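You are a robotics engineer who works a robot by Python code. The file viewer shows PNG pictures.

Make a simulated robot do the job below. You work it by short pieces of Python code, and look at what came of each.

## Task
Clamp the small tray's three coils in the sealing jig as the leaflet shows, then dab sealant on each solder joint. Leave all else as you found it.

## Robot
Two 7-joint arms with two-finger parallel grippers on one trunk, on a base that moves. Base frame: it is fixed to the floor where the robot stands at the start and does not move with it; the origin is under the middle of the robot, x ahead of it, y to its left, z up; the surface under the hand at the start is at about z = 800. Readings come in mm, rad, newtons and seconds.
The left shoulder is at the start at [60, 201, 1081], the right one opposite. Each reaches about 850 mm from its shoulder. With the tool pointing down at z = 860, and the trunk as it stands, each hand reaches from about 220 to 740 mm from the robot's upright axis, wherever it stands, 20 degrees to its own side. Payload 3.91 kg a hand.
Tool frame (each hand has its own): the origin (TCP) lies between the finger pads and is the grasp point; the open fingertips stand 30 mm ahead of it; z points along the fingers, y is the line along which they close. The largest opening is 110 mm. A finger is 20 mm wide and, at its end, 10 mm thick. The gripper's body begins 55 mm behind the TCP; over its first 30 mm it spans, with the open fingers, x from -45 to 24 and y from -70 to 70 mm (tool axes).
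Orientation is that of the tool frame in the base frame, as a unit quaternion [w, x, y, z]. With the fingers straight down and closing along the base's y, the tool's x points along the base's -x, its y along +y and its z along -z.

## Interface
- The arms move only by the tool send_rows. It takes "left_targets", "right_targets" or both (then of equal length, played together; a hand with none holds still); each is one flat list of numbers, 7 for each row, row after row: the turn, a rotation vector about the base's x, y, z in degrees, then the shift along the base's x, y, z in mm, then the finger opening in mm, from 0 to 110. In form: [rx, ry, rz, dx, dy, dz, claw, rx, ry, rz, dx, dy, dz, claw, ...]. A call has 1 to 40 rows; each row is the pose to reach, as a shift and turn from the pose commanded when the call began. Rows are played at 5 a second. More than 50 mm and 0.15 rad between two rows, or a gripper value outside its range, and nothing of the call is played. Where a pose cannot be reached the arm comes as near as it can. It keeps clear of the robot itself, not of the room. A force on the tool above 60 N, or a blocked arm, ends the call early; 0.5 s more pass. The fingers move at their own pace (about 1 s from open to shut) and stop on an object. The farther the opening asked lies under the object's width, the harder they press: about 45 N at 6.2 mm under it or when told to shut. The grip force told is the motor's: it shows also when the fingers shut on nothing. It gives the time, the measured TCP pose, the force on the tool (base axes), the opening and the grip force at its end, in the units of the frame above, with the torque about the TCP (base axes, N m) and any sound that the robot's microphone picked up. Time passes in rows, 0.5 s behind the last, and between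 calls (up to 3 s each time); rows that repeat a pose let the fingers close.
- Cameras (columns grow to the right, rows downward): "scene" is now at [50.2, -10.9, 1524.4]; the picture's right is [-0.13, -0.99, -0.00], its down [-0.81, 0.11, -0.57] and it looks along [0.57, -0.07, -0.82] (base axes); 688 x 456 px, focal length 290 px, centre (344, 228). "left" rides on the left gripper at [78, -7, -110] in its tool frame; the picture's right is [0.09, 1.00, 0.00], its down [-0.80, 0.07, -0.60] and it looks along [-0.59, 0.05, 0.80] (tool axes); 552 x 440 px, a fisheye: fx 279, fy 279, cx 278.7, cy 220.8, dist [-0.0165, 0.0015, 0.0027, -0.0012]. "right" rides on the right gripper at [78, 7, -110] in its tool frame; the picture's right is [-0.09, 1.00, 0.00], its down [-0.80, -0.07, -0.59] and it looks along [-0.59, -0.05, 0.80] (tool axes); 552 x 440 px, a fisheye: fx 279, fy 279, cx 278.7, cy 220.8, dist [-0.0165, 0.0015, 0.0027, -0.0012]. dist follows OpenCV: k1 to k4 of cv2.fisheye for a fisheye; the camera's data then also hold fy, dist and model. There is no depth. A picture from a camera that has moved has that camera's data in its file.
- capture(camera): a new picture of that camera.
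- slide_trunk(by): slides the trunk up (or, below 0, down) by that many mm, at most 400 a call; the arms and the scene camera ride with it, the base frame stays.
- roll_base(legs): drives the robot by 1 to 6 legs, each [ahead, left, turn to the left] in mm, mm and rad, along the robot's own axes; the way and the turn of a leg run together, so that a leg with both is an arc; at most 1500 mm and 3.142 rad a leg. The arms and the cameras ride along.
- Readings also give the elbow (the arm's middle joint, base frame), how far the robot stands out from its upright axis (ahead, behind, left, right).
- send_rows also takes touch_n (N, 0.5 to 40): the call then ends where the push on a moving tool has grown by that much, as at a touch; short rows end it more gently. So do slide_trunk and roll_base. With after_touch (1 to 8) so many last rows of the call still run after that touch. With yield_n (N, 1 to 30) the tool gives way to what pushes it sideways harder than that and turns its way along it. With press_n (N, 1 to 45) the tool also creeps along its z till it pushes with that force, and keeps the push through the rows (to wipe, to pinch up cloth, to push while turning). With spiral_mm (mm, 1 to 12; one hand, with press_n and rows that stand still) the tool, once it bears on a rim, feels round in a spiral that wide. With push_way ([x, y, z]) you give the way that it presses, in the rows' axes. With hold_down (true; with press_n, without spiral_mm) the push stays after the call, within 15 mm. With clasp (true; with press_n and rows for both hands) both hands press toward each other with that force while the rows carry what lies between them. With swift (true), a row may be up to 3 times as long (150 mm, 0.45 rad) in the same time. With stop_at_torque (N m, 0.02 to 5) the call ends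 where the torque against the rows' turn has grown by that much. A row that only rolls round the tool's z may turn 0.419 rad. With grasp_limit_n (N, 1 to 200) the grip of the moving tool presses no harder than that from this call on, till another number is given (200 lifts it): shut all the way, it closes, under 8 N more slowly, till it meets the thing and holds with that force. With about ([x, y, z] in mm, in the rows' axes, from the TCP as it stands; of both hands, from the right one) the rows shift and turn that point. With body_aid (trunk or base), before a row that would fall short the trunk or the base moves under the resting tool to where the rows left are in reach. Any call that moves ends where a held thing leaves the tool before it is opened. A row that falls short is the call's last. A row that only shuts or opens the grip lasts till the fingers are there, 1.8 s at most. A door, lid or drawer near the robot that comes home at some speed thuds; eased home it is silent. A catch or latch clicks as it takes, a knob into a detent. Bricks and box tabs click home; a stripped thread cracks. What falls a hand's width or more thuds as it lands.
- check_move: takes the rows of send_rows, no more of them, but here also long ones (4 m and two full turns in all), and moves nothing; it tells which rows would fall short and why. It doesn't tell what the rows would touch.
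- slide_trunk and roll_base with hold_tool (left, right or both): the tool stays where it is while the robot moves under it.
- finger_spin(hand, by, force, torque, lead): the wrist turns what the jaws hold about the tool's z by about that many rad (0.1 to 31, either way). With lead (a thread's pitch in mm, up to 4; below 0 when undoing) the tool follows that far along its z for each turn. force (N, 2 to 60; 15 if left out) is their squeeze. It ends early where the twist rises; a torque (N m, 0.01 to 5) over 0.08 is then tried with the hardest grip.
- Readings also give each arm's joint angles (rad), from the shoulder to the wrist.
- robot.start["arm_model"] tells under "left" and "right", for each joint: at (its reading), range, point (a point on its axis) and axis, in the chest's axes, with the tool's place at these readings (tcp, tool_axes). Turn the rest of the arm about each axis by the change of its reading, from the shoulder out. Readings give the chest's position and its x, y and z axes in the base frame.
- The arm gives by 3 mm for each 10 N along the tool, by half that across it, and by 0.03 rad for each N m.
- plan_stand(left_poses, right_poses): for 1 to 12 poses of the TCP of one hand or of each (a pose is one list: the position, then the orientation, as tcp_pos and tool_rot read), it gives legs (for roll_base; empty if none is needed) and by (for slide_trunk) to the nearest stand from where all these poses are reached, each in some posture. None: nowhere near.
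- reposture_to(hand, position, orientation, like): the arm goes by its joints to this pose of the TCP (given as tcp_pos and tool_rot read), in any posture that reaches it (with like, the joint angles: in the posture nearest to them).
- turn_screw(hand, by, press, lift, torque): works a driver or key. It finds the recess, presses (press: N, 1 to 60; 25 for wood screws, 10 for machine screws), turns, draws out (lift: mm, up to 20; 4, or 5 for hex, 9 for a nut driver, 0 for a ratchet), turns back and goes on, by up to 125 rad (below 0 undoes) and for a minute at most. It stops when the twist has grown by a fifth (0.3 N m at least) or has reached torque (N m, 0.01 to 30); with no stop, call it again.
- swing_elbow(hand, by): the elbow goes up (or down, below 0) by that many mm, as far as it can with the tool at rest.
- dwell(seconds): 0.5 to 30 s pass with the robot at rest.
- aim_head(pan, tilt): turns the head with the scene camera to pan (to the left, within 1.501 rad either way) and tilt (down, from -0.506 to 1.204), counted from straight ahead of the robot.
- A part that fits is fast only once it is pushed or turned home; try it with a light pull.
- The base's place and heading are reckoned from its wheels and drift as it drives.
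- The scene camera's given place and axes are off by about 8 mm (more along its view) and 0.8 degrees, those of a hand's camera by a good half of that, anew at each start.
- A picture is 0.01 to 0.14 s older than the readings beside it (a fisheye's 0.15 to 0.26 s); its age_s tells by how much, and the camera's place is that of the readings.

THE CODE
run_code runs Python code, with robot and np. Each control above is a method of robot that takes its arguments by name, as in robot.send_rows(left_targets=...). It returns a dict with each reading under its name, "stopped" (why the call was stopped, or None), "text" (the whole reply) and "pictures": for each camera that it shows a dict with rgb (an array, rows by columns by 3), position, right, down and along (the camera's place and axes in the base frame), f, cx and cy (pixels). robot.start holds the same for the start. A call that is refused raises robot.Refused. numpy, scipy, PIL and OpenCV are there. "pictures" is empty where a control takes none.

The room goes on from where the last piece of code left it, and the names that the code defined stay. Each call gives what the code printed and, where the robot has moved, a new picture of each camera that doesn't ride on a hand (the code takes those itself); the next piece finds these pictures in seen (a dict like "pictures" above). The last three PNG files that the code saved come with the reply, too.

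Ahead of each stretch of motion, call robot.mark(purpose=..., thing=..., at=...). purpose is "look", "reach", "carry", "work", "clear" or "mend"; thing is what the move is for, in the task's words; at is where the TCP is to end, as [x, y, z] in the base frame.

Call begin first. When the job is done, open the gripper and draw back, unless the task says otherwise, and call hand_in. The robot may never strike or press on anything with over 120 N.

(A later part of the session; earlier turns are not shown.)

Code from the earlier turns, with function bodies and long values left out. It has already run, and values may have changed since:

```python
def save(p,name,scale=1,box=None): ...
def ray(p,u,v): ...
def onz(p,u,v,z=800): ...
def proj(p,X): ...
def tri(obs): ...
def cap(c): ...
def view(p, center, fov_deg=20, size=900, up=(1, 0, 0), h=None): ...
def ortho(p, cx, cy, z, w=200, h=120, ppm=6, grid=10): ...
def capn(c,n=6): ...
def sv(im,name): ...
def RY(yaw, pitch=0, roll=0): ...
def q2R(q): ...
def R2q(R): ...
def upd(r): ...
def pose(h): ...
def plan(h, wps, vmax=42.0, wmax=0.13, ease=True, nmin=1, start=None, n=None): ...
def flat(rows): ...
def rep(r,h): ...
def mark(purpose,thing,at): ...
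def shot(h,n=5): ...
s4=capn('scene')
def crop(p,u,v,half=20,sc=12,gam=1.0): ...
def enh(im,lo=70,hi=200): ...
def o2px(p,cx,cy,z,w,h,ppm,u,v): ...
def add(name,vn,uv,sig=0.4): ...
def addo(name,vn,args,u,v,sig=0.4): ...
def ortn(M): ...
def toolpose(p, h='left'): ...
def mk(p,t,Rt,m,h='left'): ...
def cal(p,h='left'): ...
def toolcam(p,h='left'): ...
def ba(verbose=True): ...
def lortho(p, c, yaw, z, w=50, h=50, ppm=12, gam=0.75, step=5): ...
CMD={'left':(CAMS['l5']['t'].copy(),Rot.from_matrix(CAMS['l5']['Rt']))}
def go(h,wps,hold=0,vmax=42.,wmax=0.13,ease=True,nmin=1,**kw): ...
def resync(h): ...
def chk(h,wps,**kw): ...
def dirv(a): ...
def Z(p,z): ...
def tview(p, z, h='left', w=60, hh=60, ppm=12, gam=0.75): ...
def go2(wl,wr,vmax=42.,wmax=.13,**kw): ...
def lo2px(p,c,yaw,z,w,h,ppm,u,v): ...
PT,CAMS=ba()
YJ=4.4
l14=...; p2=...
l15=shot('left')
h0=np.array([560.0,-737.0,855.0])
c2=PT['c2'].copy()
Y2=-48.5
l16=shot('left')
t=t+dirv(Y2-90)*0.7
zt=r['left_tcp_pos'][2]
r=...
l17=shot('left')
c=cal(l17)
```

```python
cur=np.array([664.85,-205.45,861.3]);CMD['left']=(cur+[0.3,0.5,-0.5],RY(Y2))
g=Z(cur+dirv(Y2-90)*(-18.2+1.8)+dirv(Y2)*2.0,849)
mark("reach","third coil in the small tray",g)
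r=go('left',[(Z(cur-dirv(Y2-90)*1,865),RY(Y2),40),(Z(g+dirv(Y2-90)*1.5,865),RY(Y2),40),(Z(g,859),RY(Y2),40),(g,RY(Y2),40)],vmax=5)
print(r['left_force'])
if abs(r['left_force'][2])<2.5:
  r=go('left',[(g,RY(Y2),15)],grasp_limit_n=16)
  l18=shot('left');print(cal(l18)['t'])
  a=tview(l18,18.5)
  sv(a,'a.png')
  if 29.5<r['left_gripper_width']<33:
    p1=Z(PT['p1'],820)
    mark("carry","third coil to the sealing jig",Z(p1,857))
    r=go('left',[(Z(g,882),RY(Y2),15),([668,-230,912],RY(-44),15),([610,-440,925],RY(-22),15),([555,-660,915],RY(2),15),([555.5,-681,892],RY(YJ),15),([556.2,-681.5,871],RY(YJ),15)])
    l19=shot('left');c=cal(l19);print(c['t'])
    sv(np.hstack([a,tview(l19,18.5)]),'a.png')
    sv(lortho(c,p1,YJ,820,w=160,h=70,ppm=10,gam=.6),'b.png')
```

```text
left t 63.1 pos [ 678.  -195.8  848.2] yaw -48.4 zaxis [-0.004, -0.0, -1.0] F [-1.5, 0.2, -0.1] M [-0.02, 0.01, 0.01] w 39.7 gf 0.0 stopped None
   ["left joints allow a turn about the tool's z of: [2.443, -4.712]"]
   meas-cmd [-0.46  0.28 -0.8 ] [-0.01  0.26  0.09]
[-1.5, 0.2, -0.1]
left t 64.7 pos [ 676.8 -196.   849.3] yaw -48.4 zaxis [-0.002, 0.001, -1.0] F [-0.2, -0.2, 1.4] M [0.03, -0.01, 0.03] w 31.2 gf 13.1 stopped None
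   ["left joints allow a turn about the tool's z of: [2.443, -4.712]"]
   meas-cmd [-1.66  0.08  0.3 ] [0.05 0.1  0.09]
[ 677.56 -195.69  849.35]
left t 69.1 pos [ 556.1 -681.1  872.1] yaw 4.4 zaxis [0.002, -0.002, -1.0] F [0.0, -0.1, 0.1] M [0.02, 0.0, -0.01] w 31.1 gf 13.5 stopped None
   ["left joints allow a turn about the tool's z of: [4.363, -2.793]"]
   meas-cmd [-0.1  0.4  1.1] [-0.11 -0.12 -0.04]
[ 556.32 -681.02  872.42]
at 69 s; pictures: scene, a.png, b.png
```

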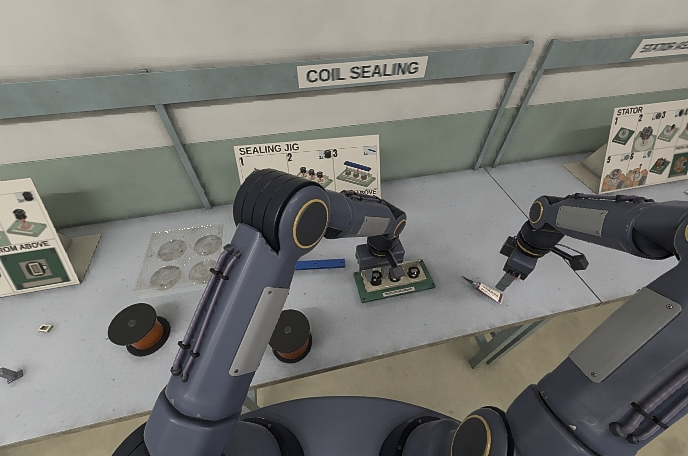

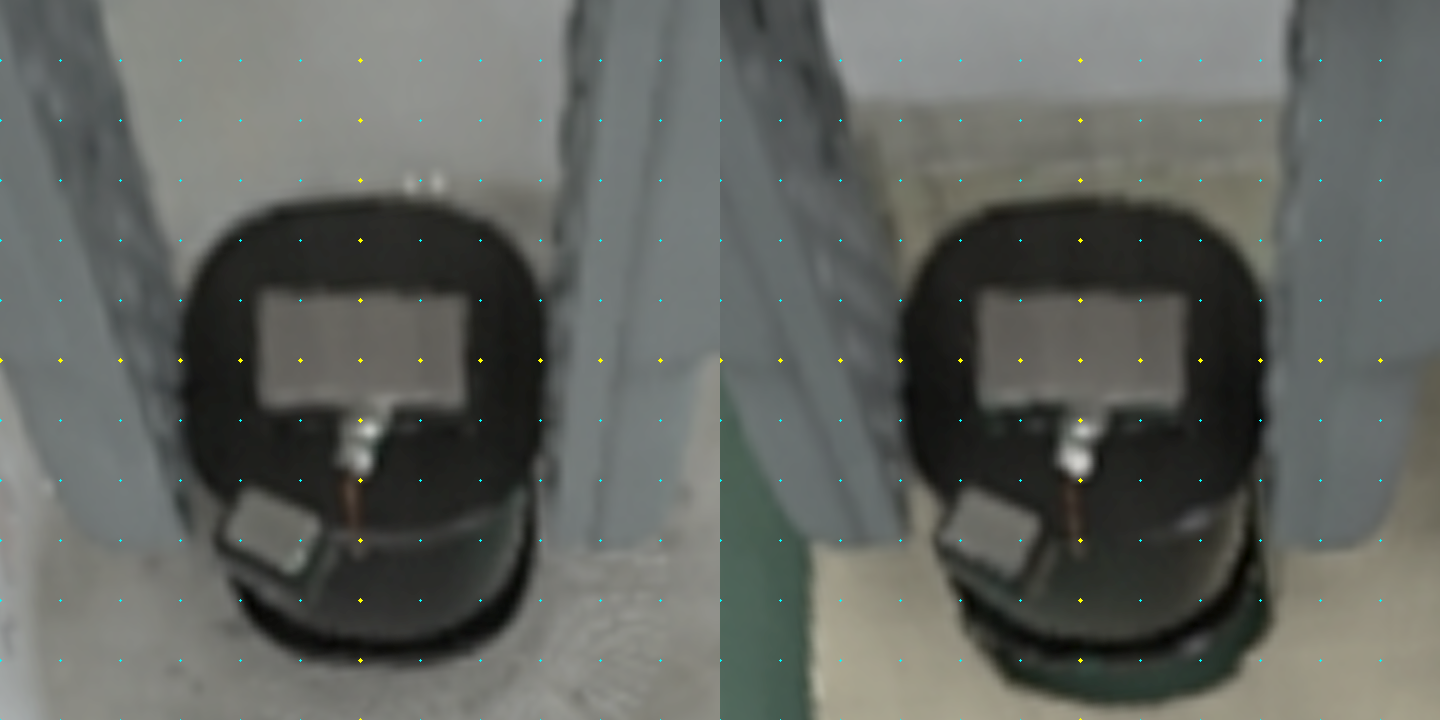

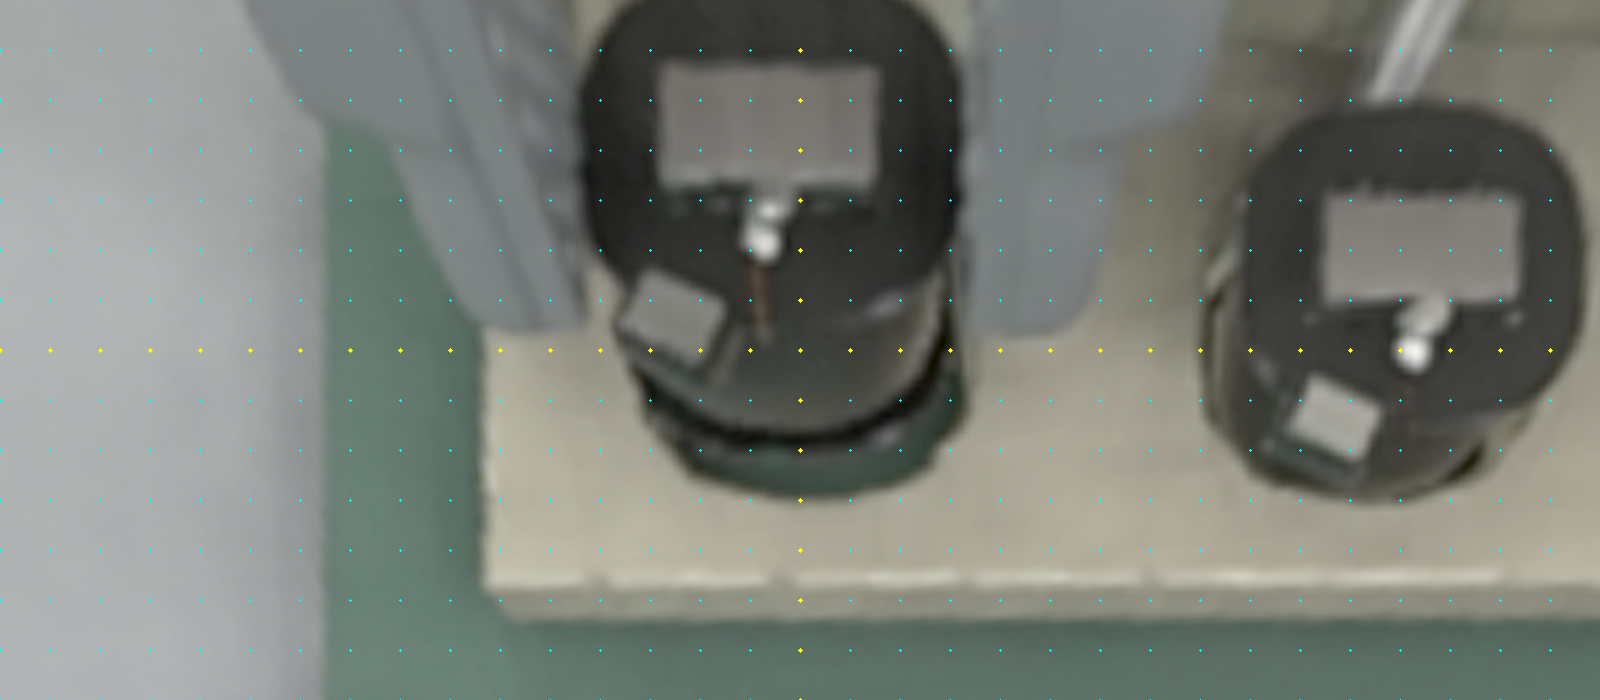

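```python
r=go('left',[([555.5,-683.0,868.5],RY(YJ),15),([555.5,-683.0,851.5],RY(YJ),15)],vmax=1.3,ease=False,touch_n=4)
l20=shot('left');c=cal(l20);print(c['t'])
sv(lortho(c,p1,YJ,820,w=160,h=70,ppm=10,gam=.6),'b.png')
sv(ortho(CAMS['l3'],644,-520,810,w=200,h=60,ppm=8),'a.png')
```

```text
left t 71.0 pos [ 553.9 -682.4  866.6] yaw 4.4 zaxis [0.002, 0.0, -1.0] F [0.1, 0.4, -0.2] M [0.0, 0.0, -0.03] w 31.1 gf 13.3 stopped stopped in row 7 (left hand): the force on the tool changed by as much as was asked; the commanded pose now lies on the row's line, as far along as the tool got
   ["left joints allow a turn about the tool's z of: [4.363, -2.793]", "stopped in row 7 (left hand): the force on the tool changed by as much as was asked; the commanded pose now lies on the row's line, as far along as the tool got"]
[ 553.47 -682.97  867.16]
at 71 s; pictures: scene, b.png, a.png
```

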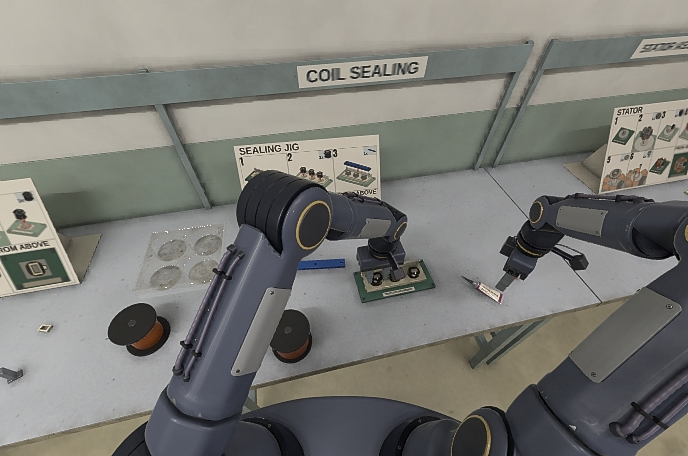

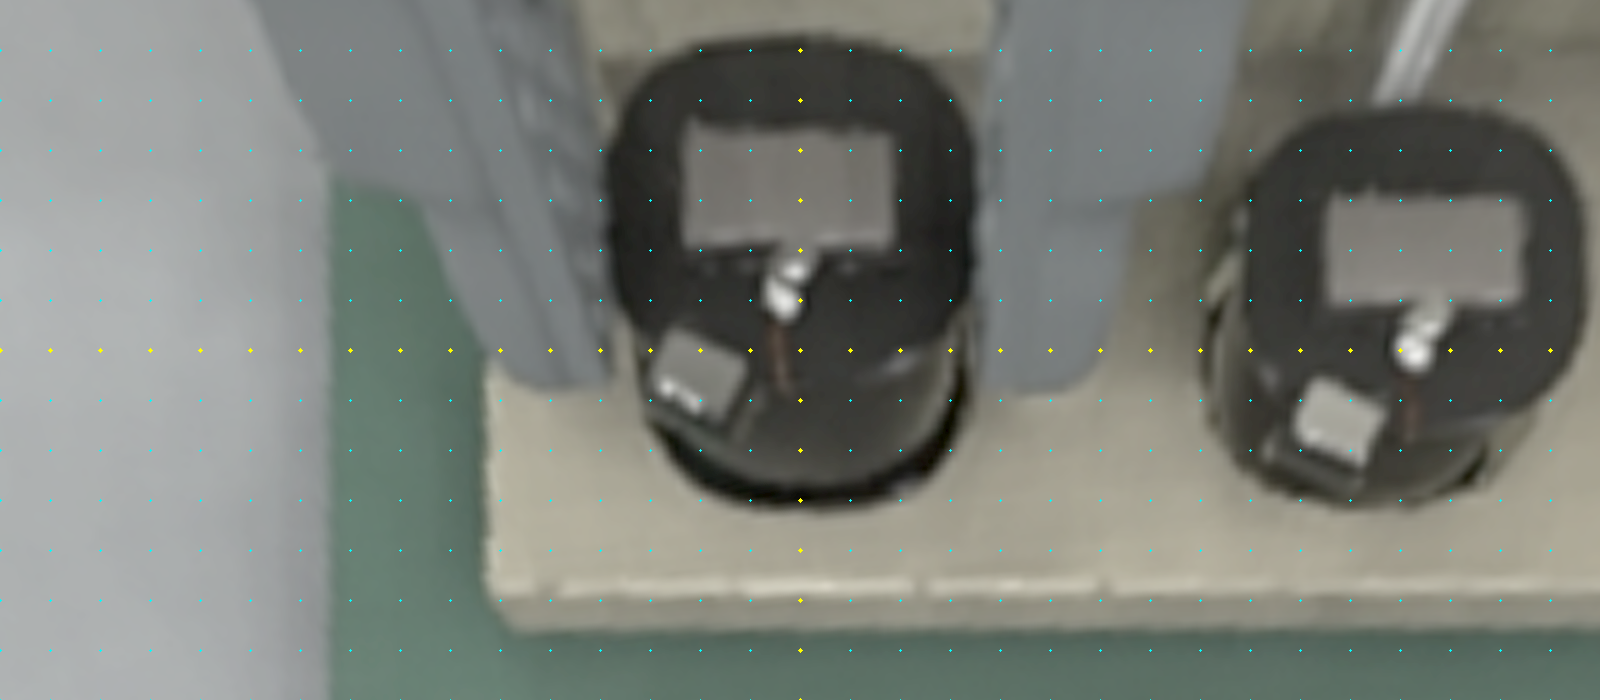

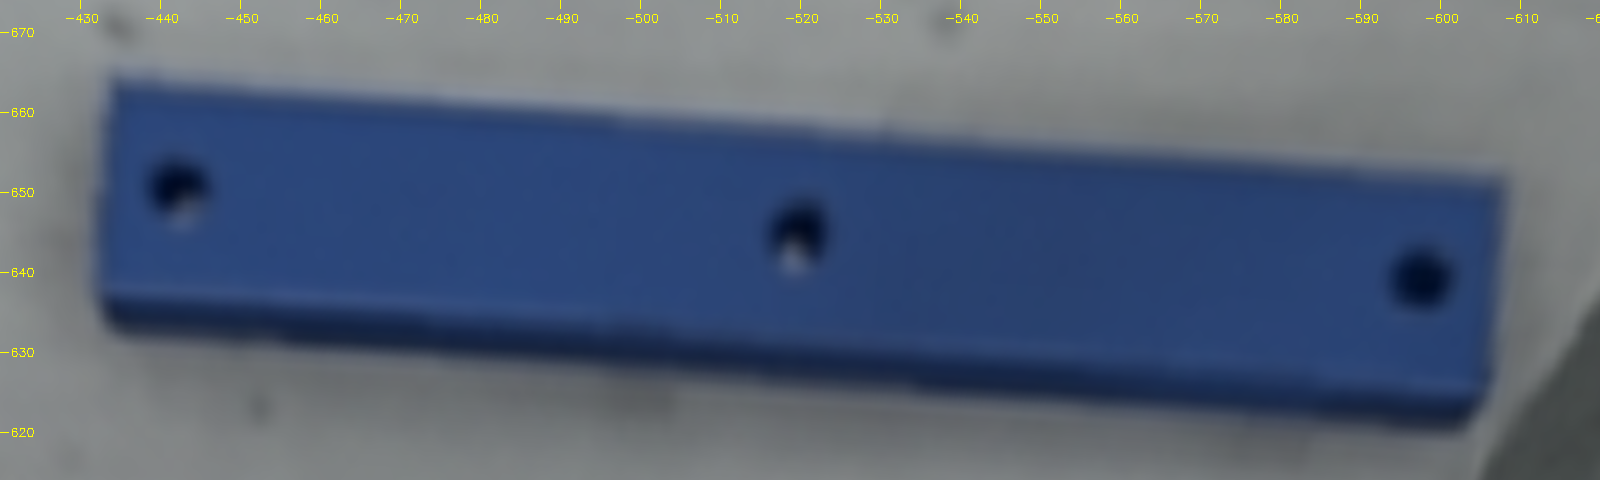

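```python
CMD['left']=(np.array([555.5,-683.0,866.6]),RY(YJ))
r=go('left',[([556.8,-682.9,867.0],RY(YJ),15),([557.0,-682.9,851.5],RY(YJ),15)],vmax=1.1,ease=False,touch_n=4.5)
l20=shot('left');c=cal(l20);print(c['t'])
sv(lortho(c,p1,YJ,820,w=160,h=70,ppm=10,gam=.6),'b.png')
```

```text
left t 74.8 pos [ 555.5 -682.7  855.3] yaw 4.4 zaxis [0.004, -0.002, -1.0] F [0.4, 0.3, -0.1] M [-0.01, -0.01, 0.0] w 31.1 gf 13.2 stopped stopped in row 16 (left hand): the force on the tool changed by as much as was asked; the commanded pose now lies on the row's line, as far along as the tool got
   ["left joints allow a turn about the tool's z of: [4.363, -2.618]", "stopped in row 16 (left hand): the force on the tool changed by as much as was asked; the commanded pose now lies on the row's line, as far along as the tool got"]
[ 556.03 -682.64  855.69]
at 75 s; pictures: scene, b.png
```

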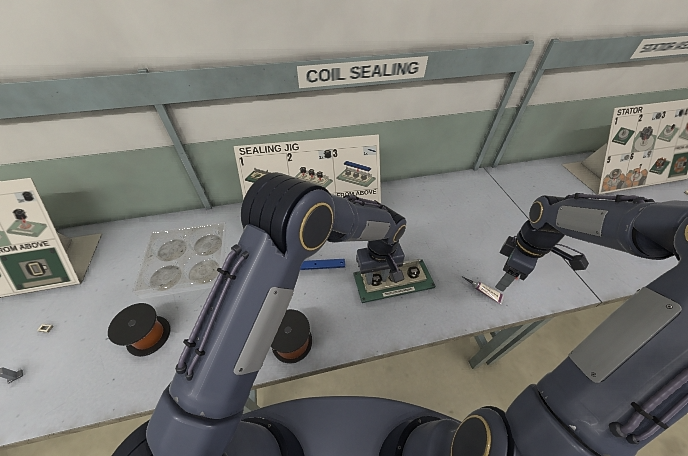

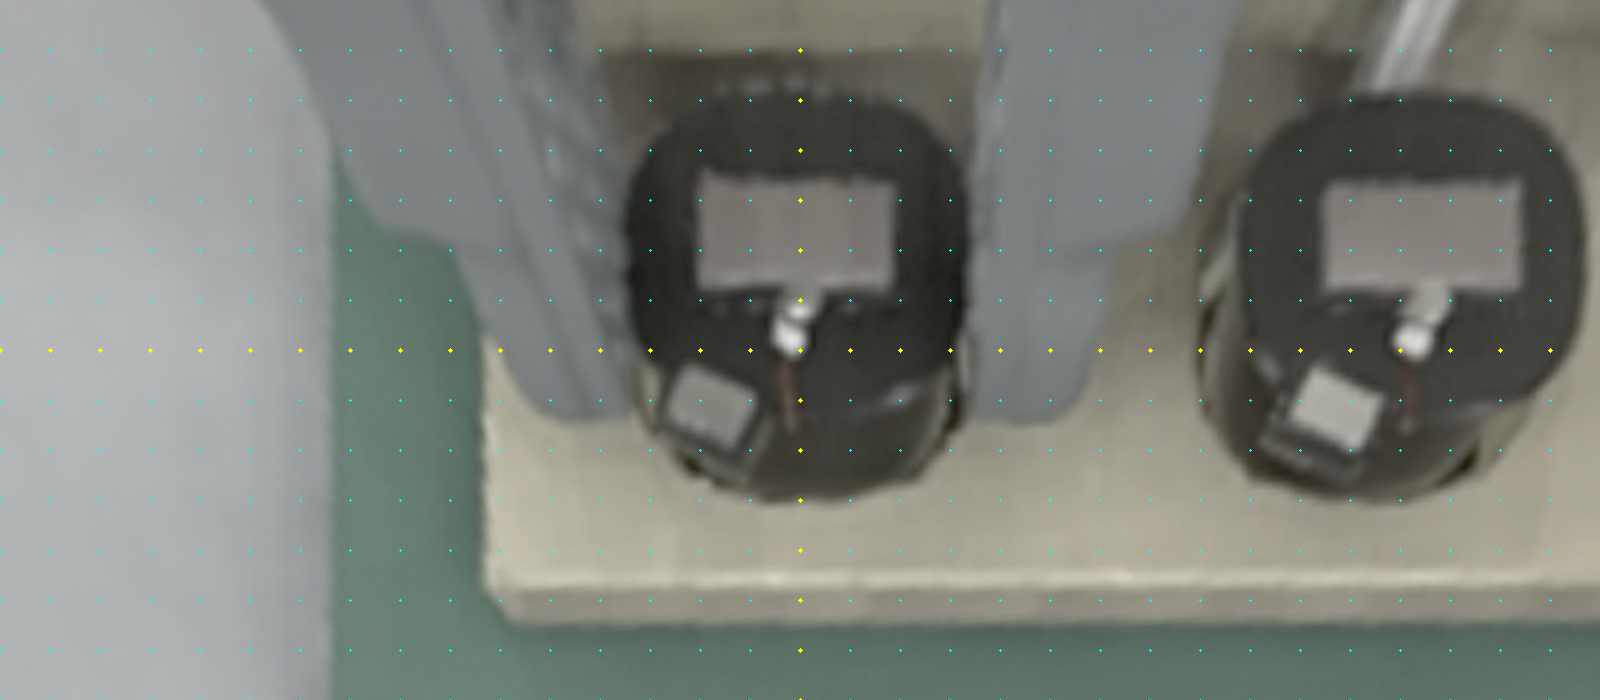

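```python
h0=np.array([556.8,-682.6,855.2]);CMD['left']=(h0,RY(YJ))
mark("clear","third coil",Z(h0,890))
r=go('left',[(h0,RY(YJ),40)])
YB=-93.9
gb=Z(PT['hM']+28*dirv(YB+180),832)
mark("reach","clamp bar",gb)
r=go('left',[(Z(h0,880),RY(YJ),40),([566,-660,900],RY(-6),41),([625,-540,895],RY(-65),43),(Z(gb,858),RY(YB),44)])
l21=shot('left');c=cal(l21);print(c['t'],gb)
save(l21,'l.png',2)
sv(lortho(c,PT['hM'],YB+90,809.7,w=200,h=60,ppm=8,gam=.8),'a.png')
sv(np.vstack([np.hstack([crop(p,*proj(cal(p),PT[n])[0],20,10,.8) for p,n in [(l14,'stud'),(l15,'stud'),(l19,'stud'),(l20,'stud')]]),np.hstack([crop(p,*proj(cal(p),PT[n])[0],20,10,.8) for p,n in [(l14,'pin1'),(l15,'pin1'),(l21,'stud'),(l21,'pin1')]])]),'b.png')
```

```text
left t 75.8 pos [ 555.4 -682.5  855.6] yaw 4.4 zaxis [0.002, 0.0, -1.0] F [0.6, 0.4, 0.4] M [0.0, -0.04, 0.03] w 39.9 gf 0.0 stopped None
   ["left joints allow a turn about the tool's z of: [4.363, -2.618]"]
   meas-cmd [-1.4  0.1  0.4] [ 0.   -0.11 -0.04]
left t 79.5 pos [ 645.8 -492.4  858.8] yaw -93.9 zaxis [-0.006, 0.0, -1.0] F [-0.1, -1.4, 0.0] M [0.01, 0.01, 0.0] w 45.6 gf 0.1 stopped None
   ["left joints allow a turn about the tool's z of: [2.269, -4.887]"]
   meas-cmd [-0.37 -0.47  0.8 ] [0.01 0.32 0.01]
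[ 645.39 -491.79  859.12] [ 646.17 -491.93  832.  ]
at 80 s; pictures: scene, l.png, a.png, b.png
```

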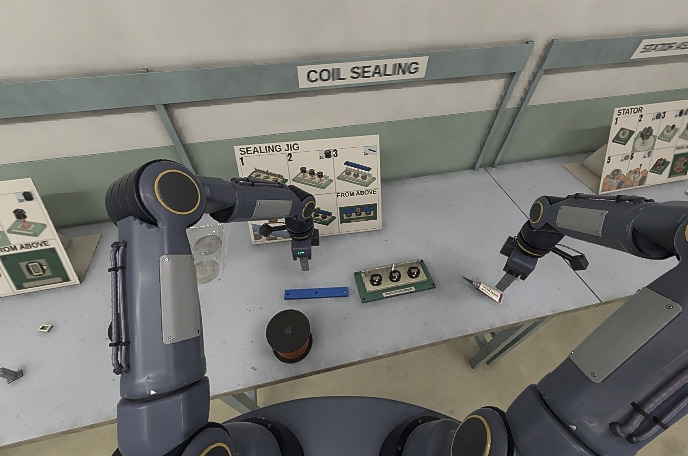

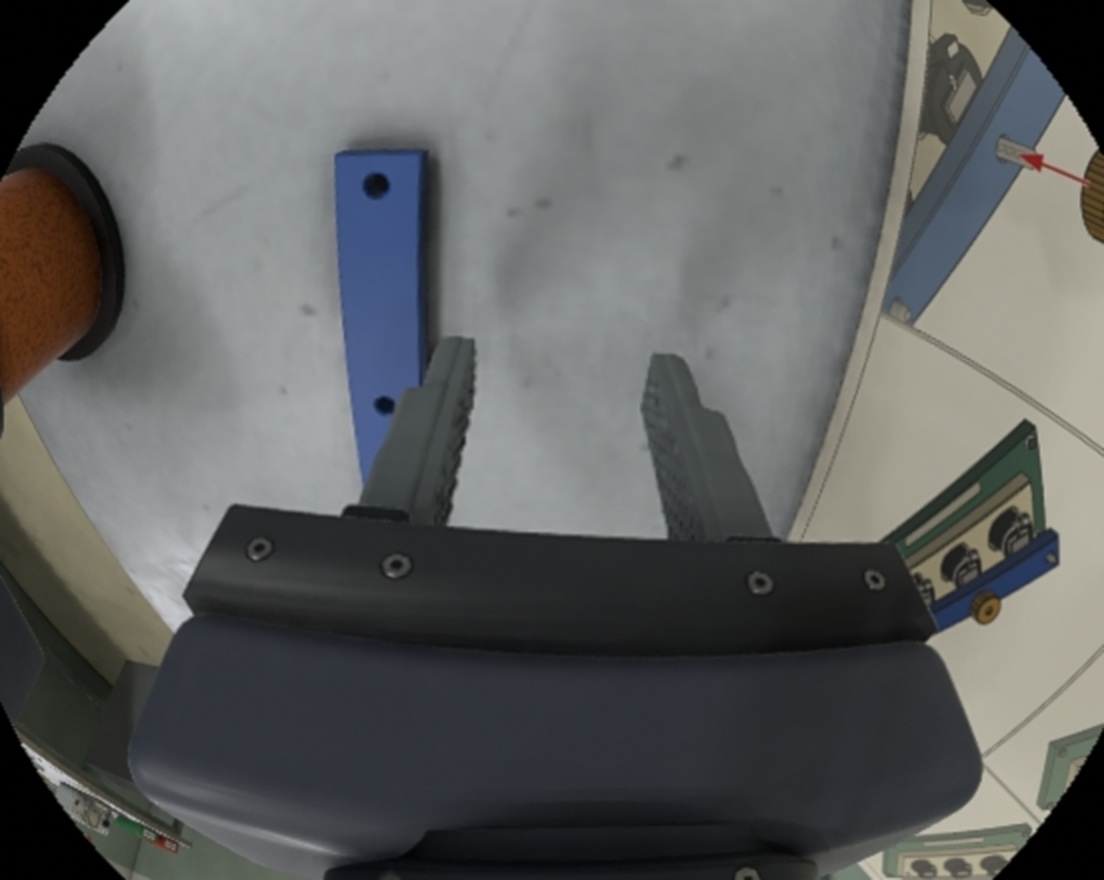

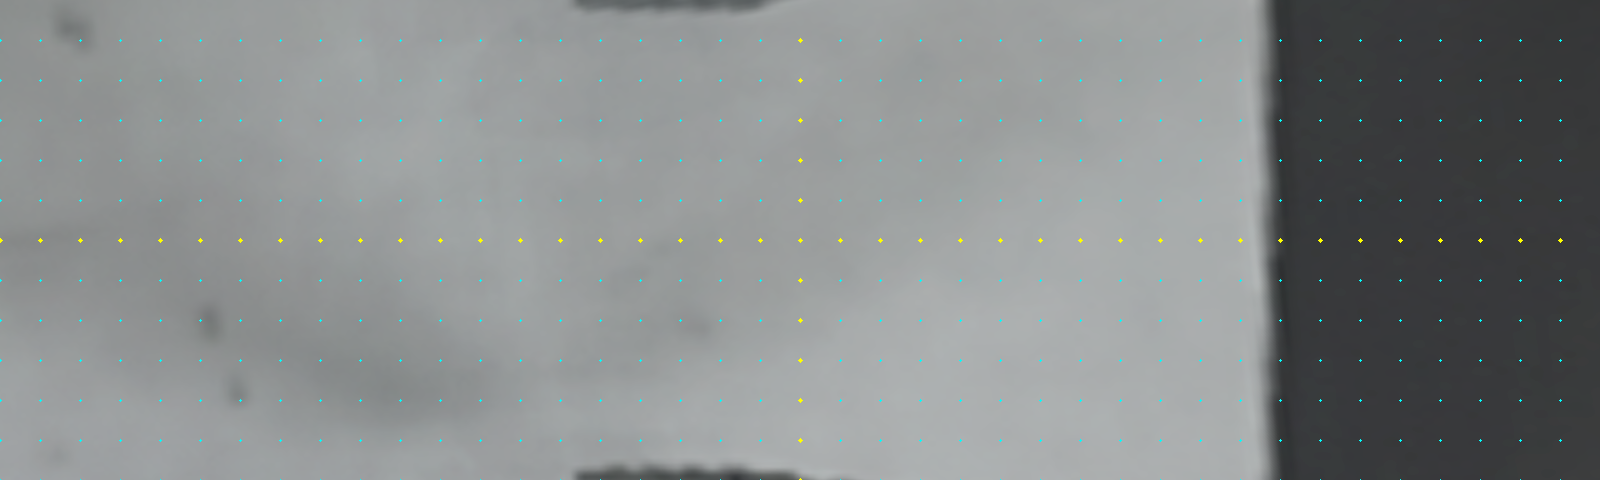

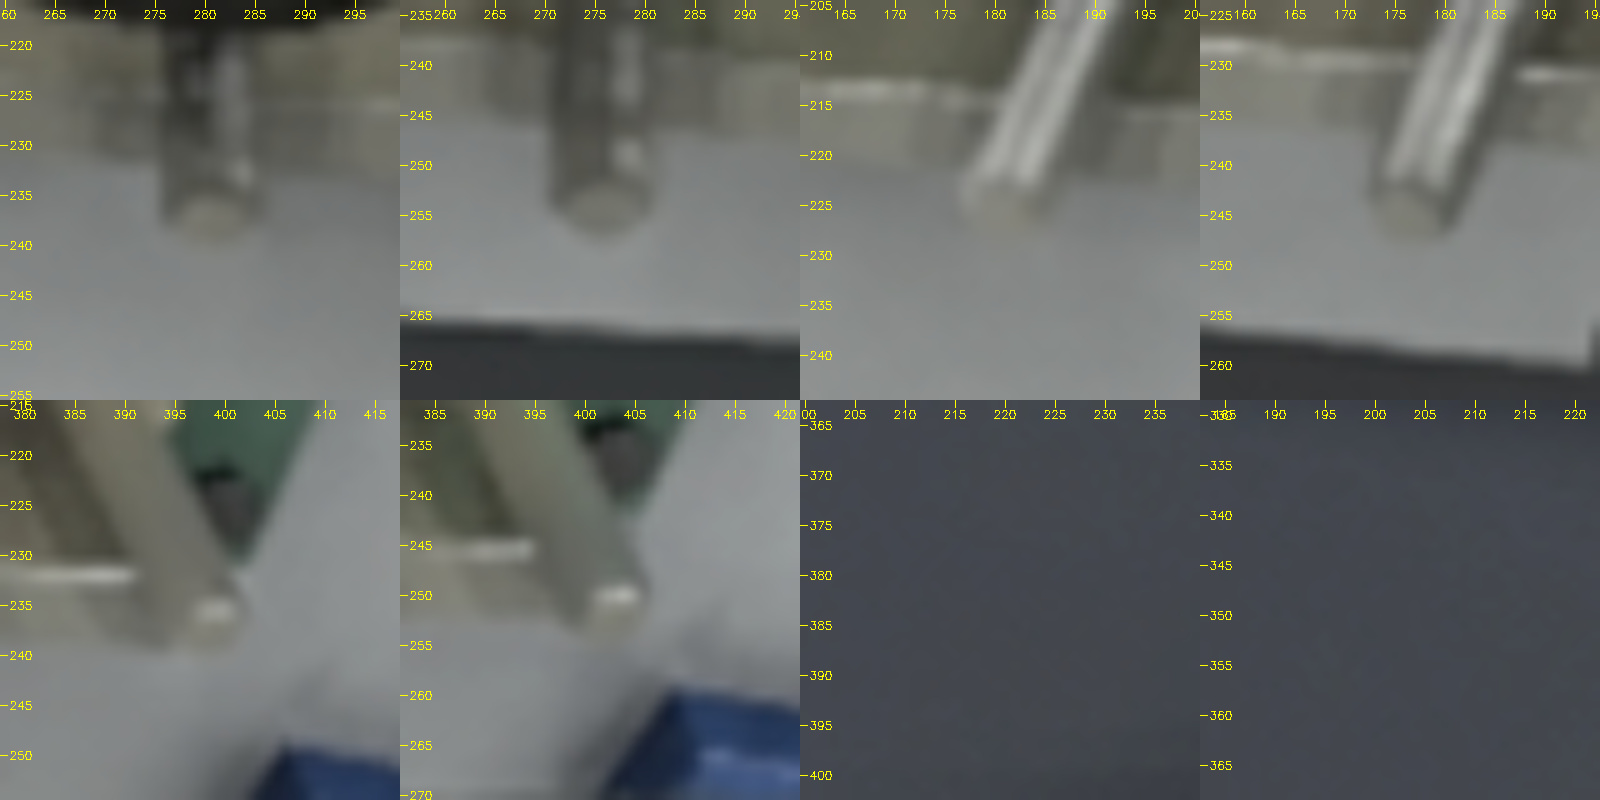

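```python
l22=shot('left');c=cal(l22)
print(np.abs(l22['rgb'].astype(int)-l21['rgb']).mean())
sv(ortho(c,590,-500,809.7,w=180,h=90,ppm=8),'a.png')
s5=capn('scene')
sv(np.vstack([ortho(s4,600,-640,809.7,w=480,h=200,ppm=3,grid=20),ortho(s5,600,-640,809.7,w=480,h=200,ppm=3,grid=20)]),'b.png')
sv(view(c,onz(c,490,270,850),30,900,up=(0,0,1))['rgb'],'c.png')
```

```text
1.0679169411506368
at 80 s; pictures: a.png, b.png, c.png
```

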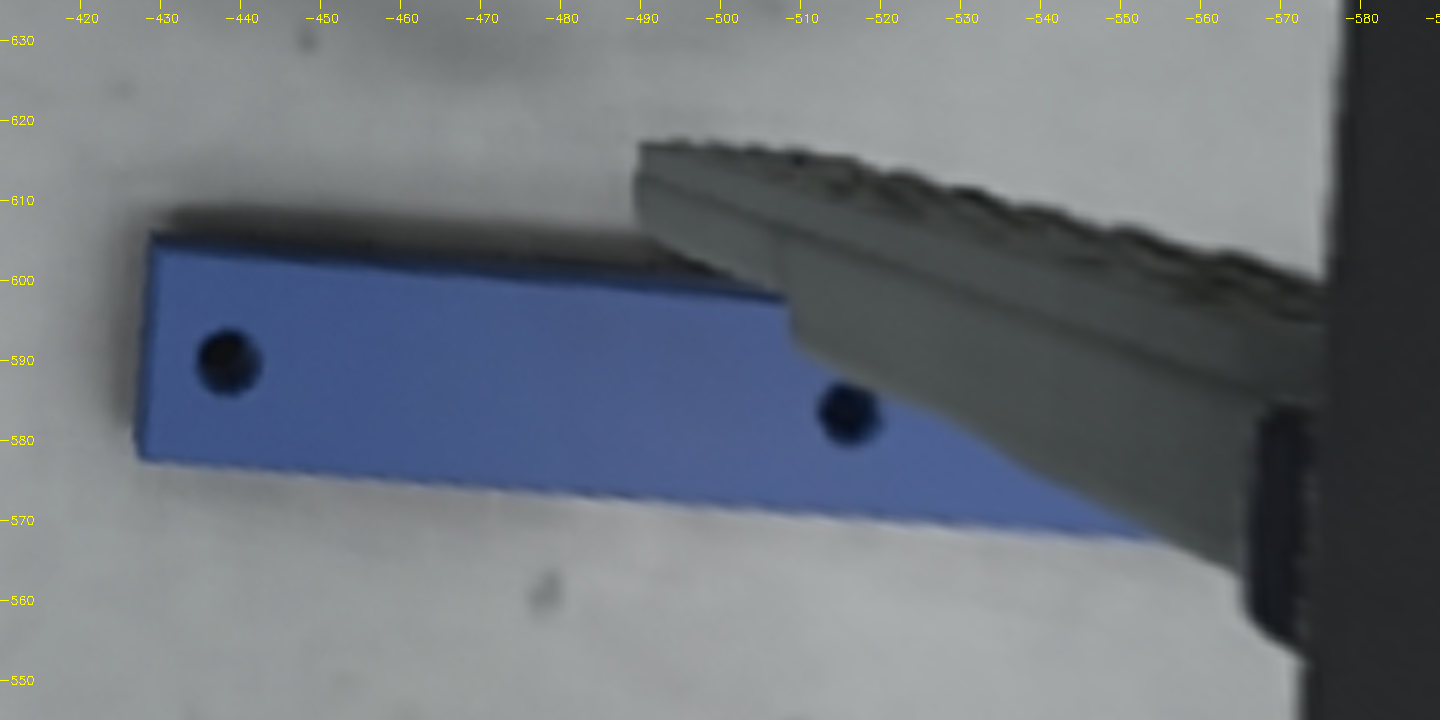

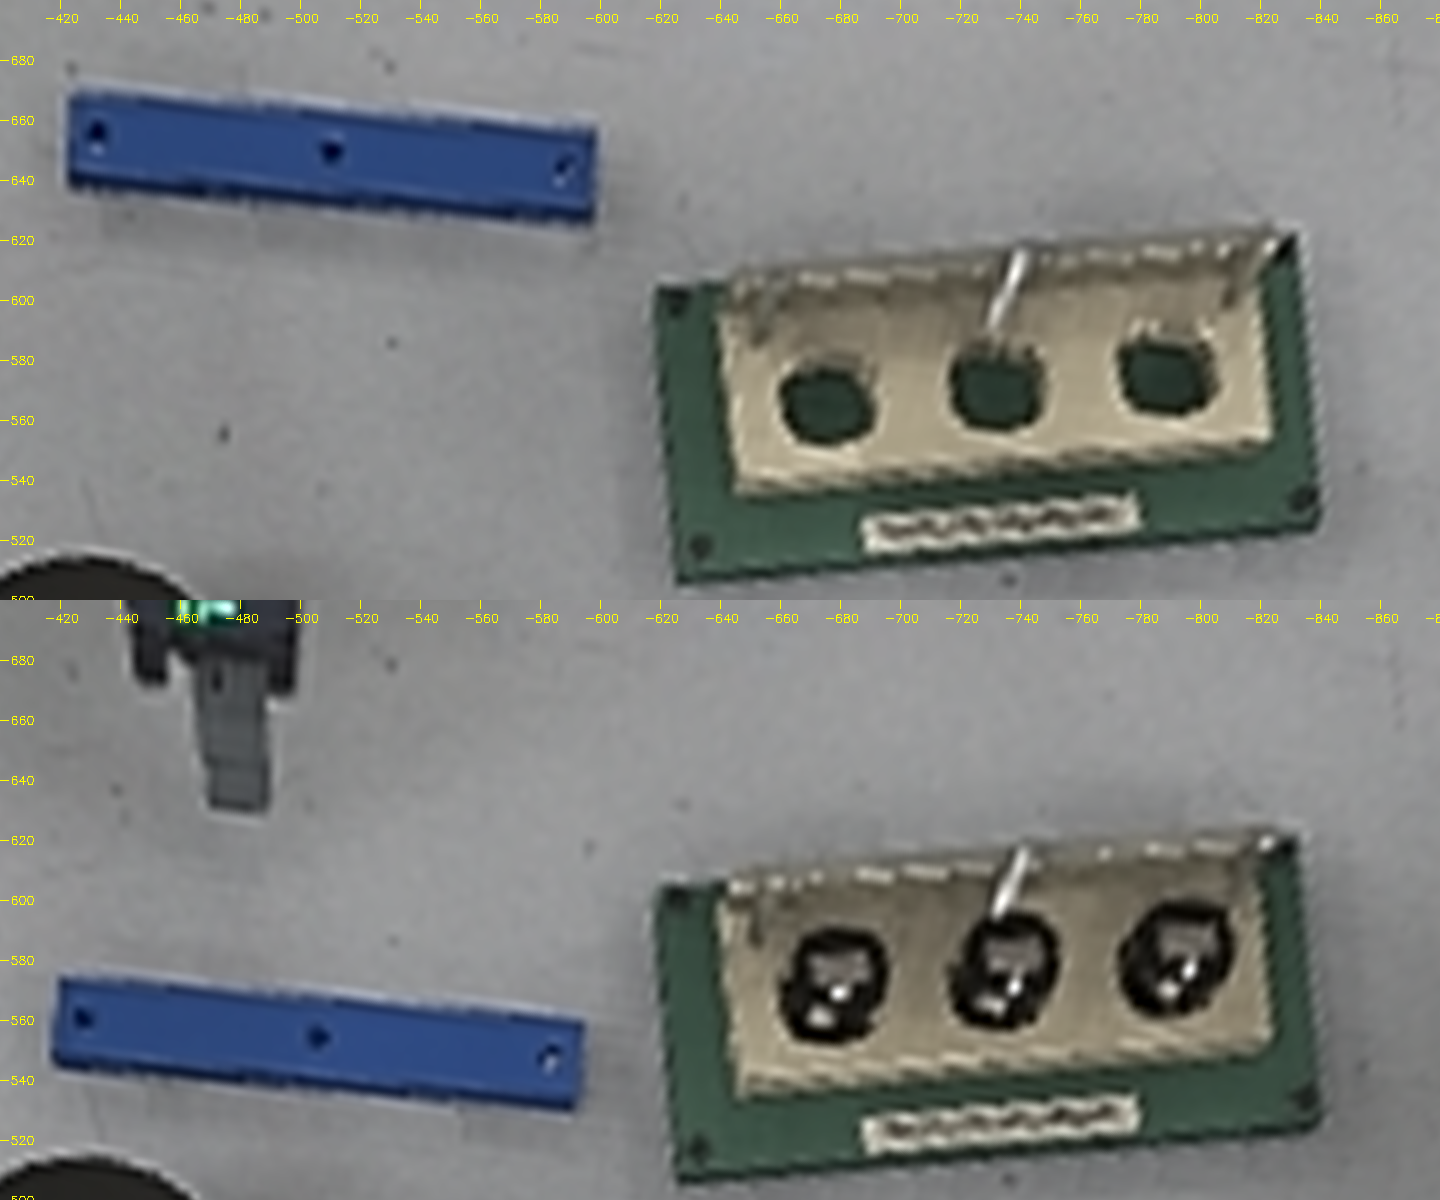

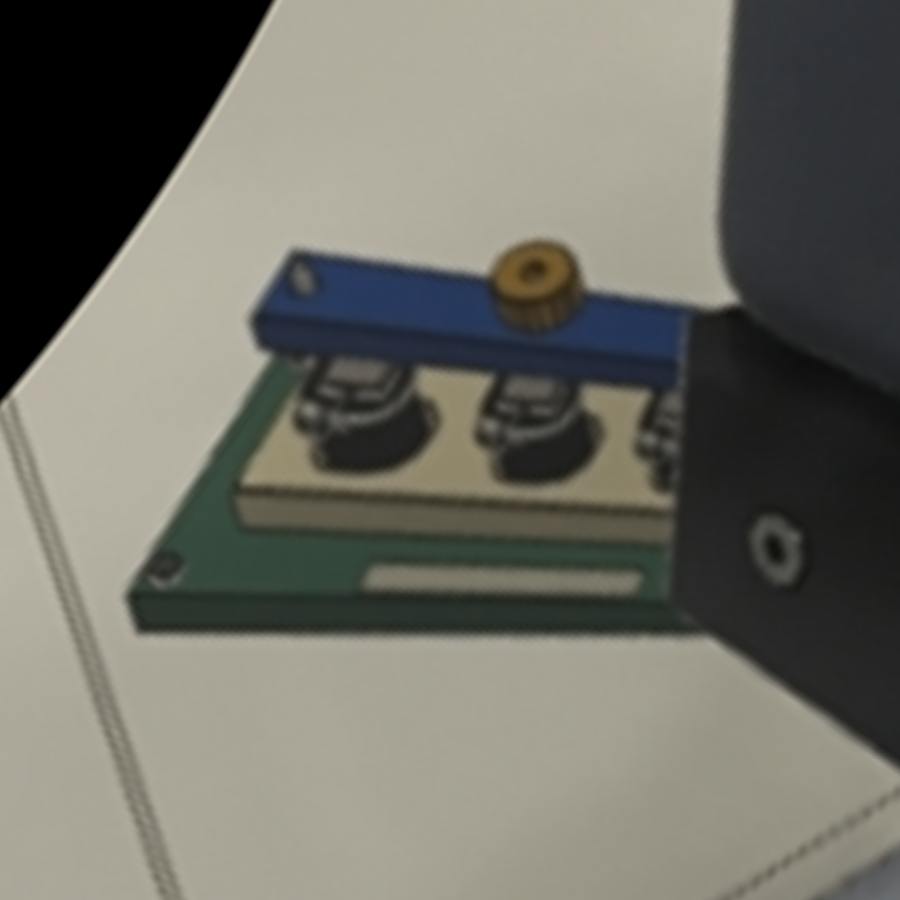

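```python
r=upd(robot.dwell(seconds=1.0));rep(r,'left')
l22=shot('left');c=cal(l22);print(c['t'])
sv(ortho(c,560,-500,809.7,w=180,h=120,ppm=8),'a.png')
s5=capn('scene')
sv(ortho(s5,560,-600,809.7,w=520,h=300,ppm=3,grid=20),'b.png')
save(l22,'l.png',2)
```

```text
left t 80.5 pos [ 645.1 -492.4  858.9] yaw -93.8 zaxis [-0.006, 0.003, -1.0] F [0.4, 0.5, -0.5] M [-0.01, -0.01, 0.0] w 48.3 gf 0.1 stopped None
[ 644.98 -491.74  858.97]
at 81 s; pictures: scene, a.png, b.png, l.png
```

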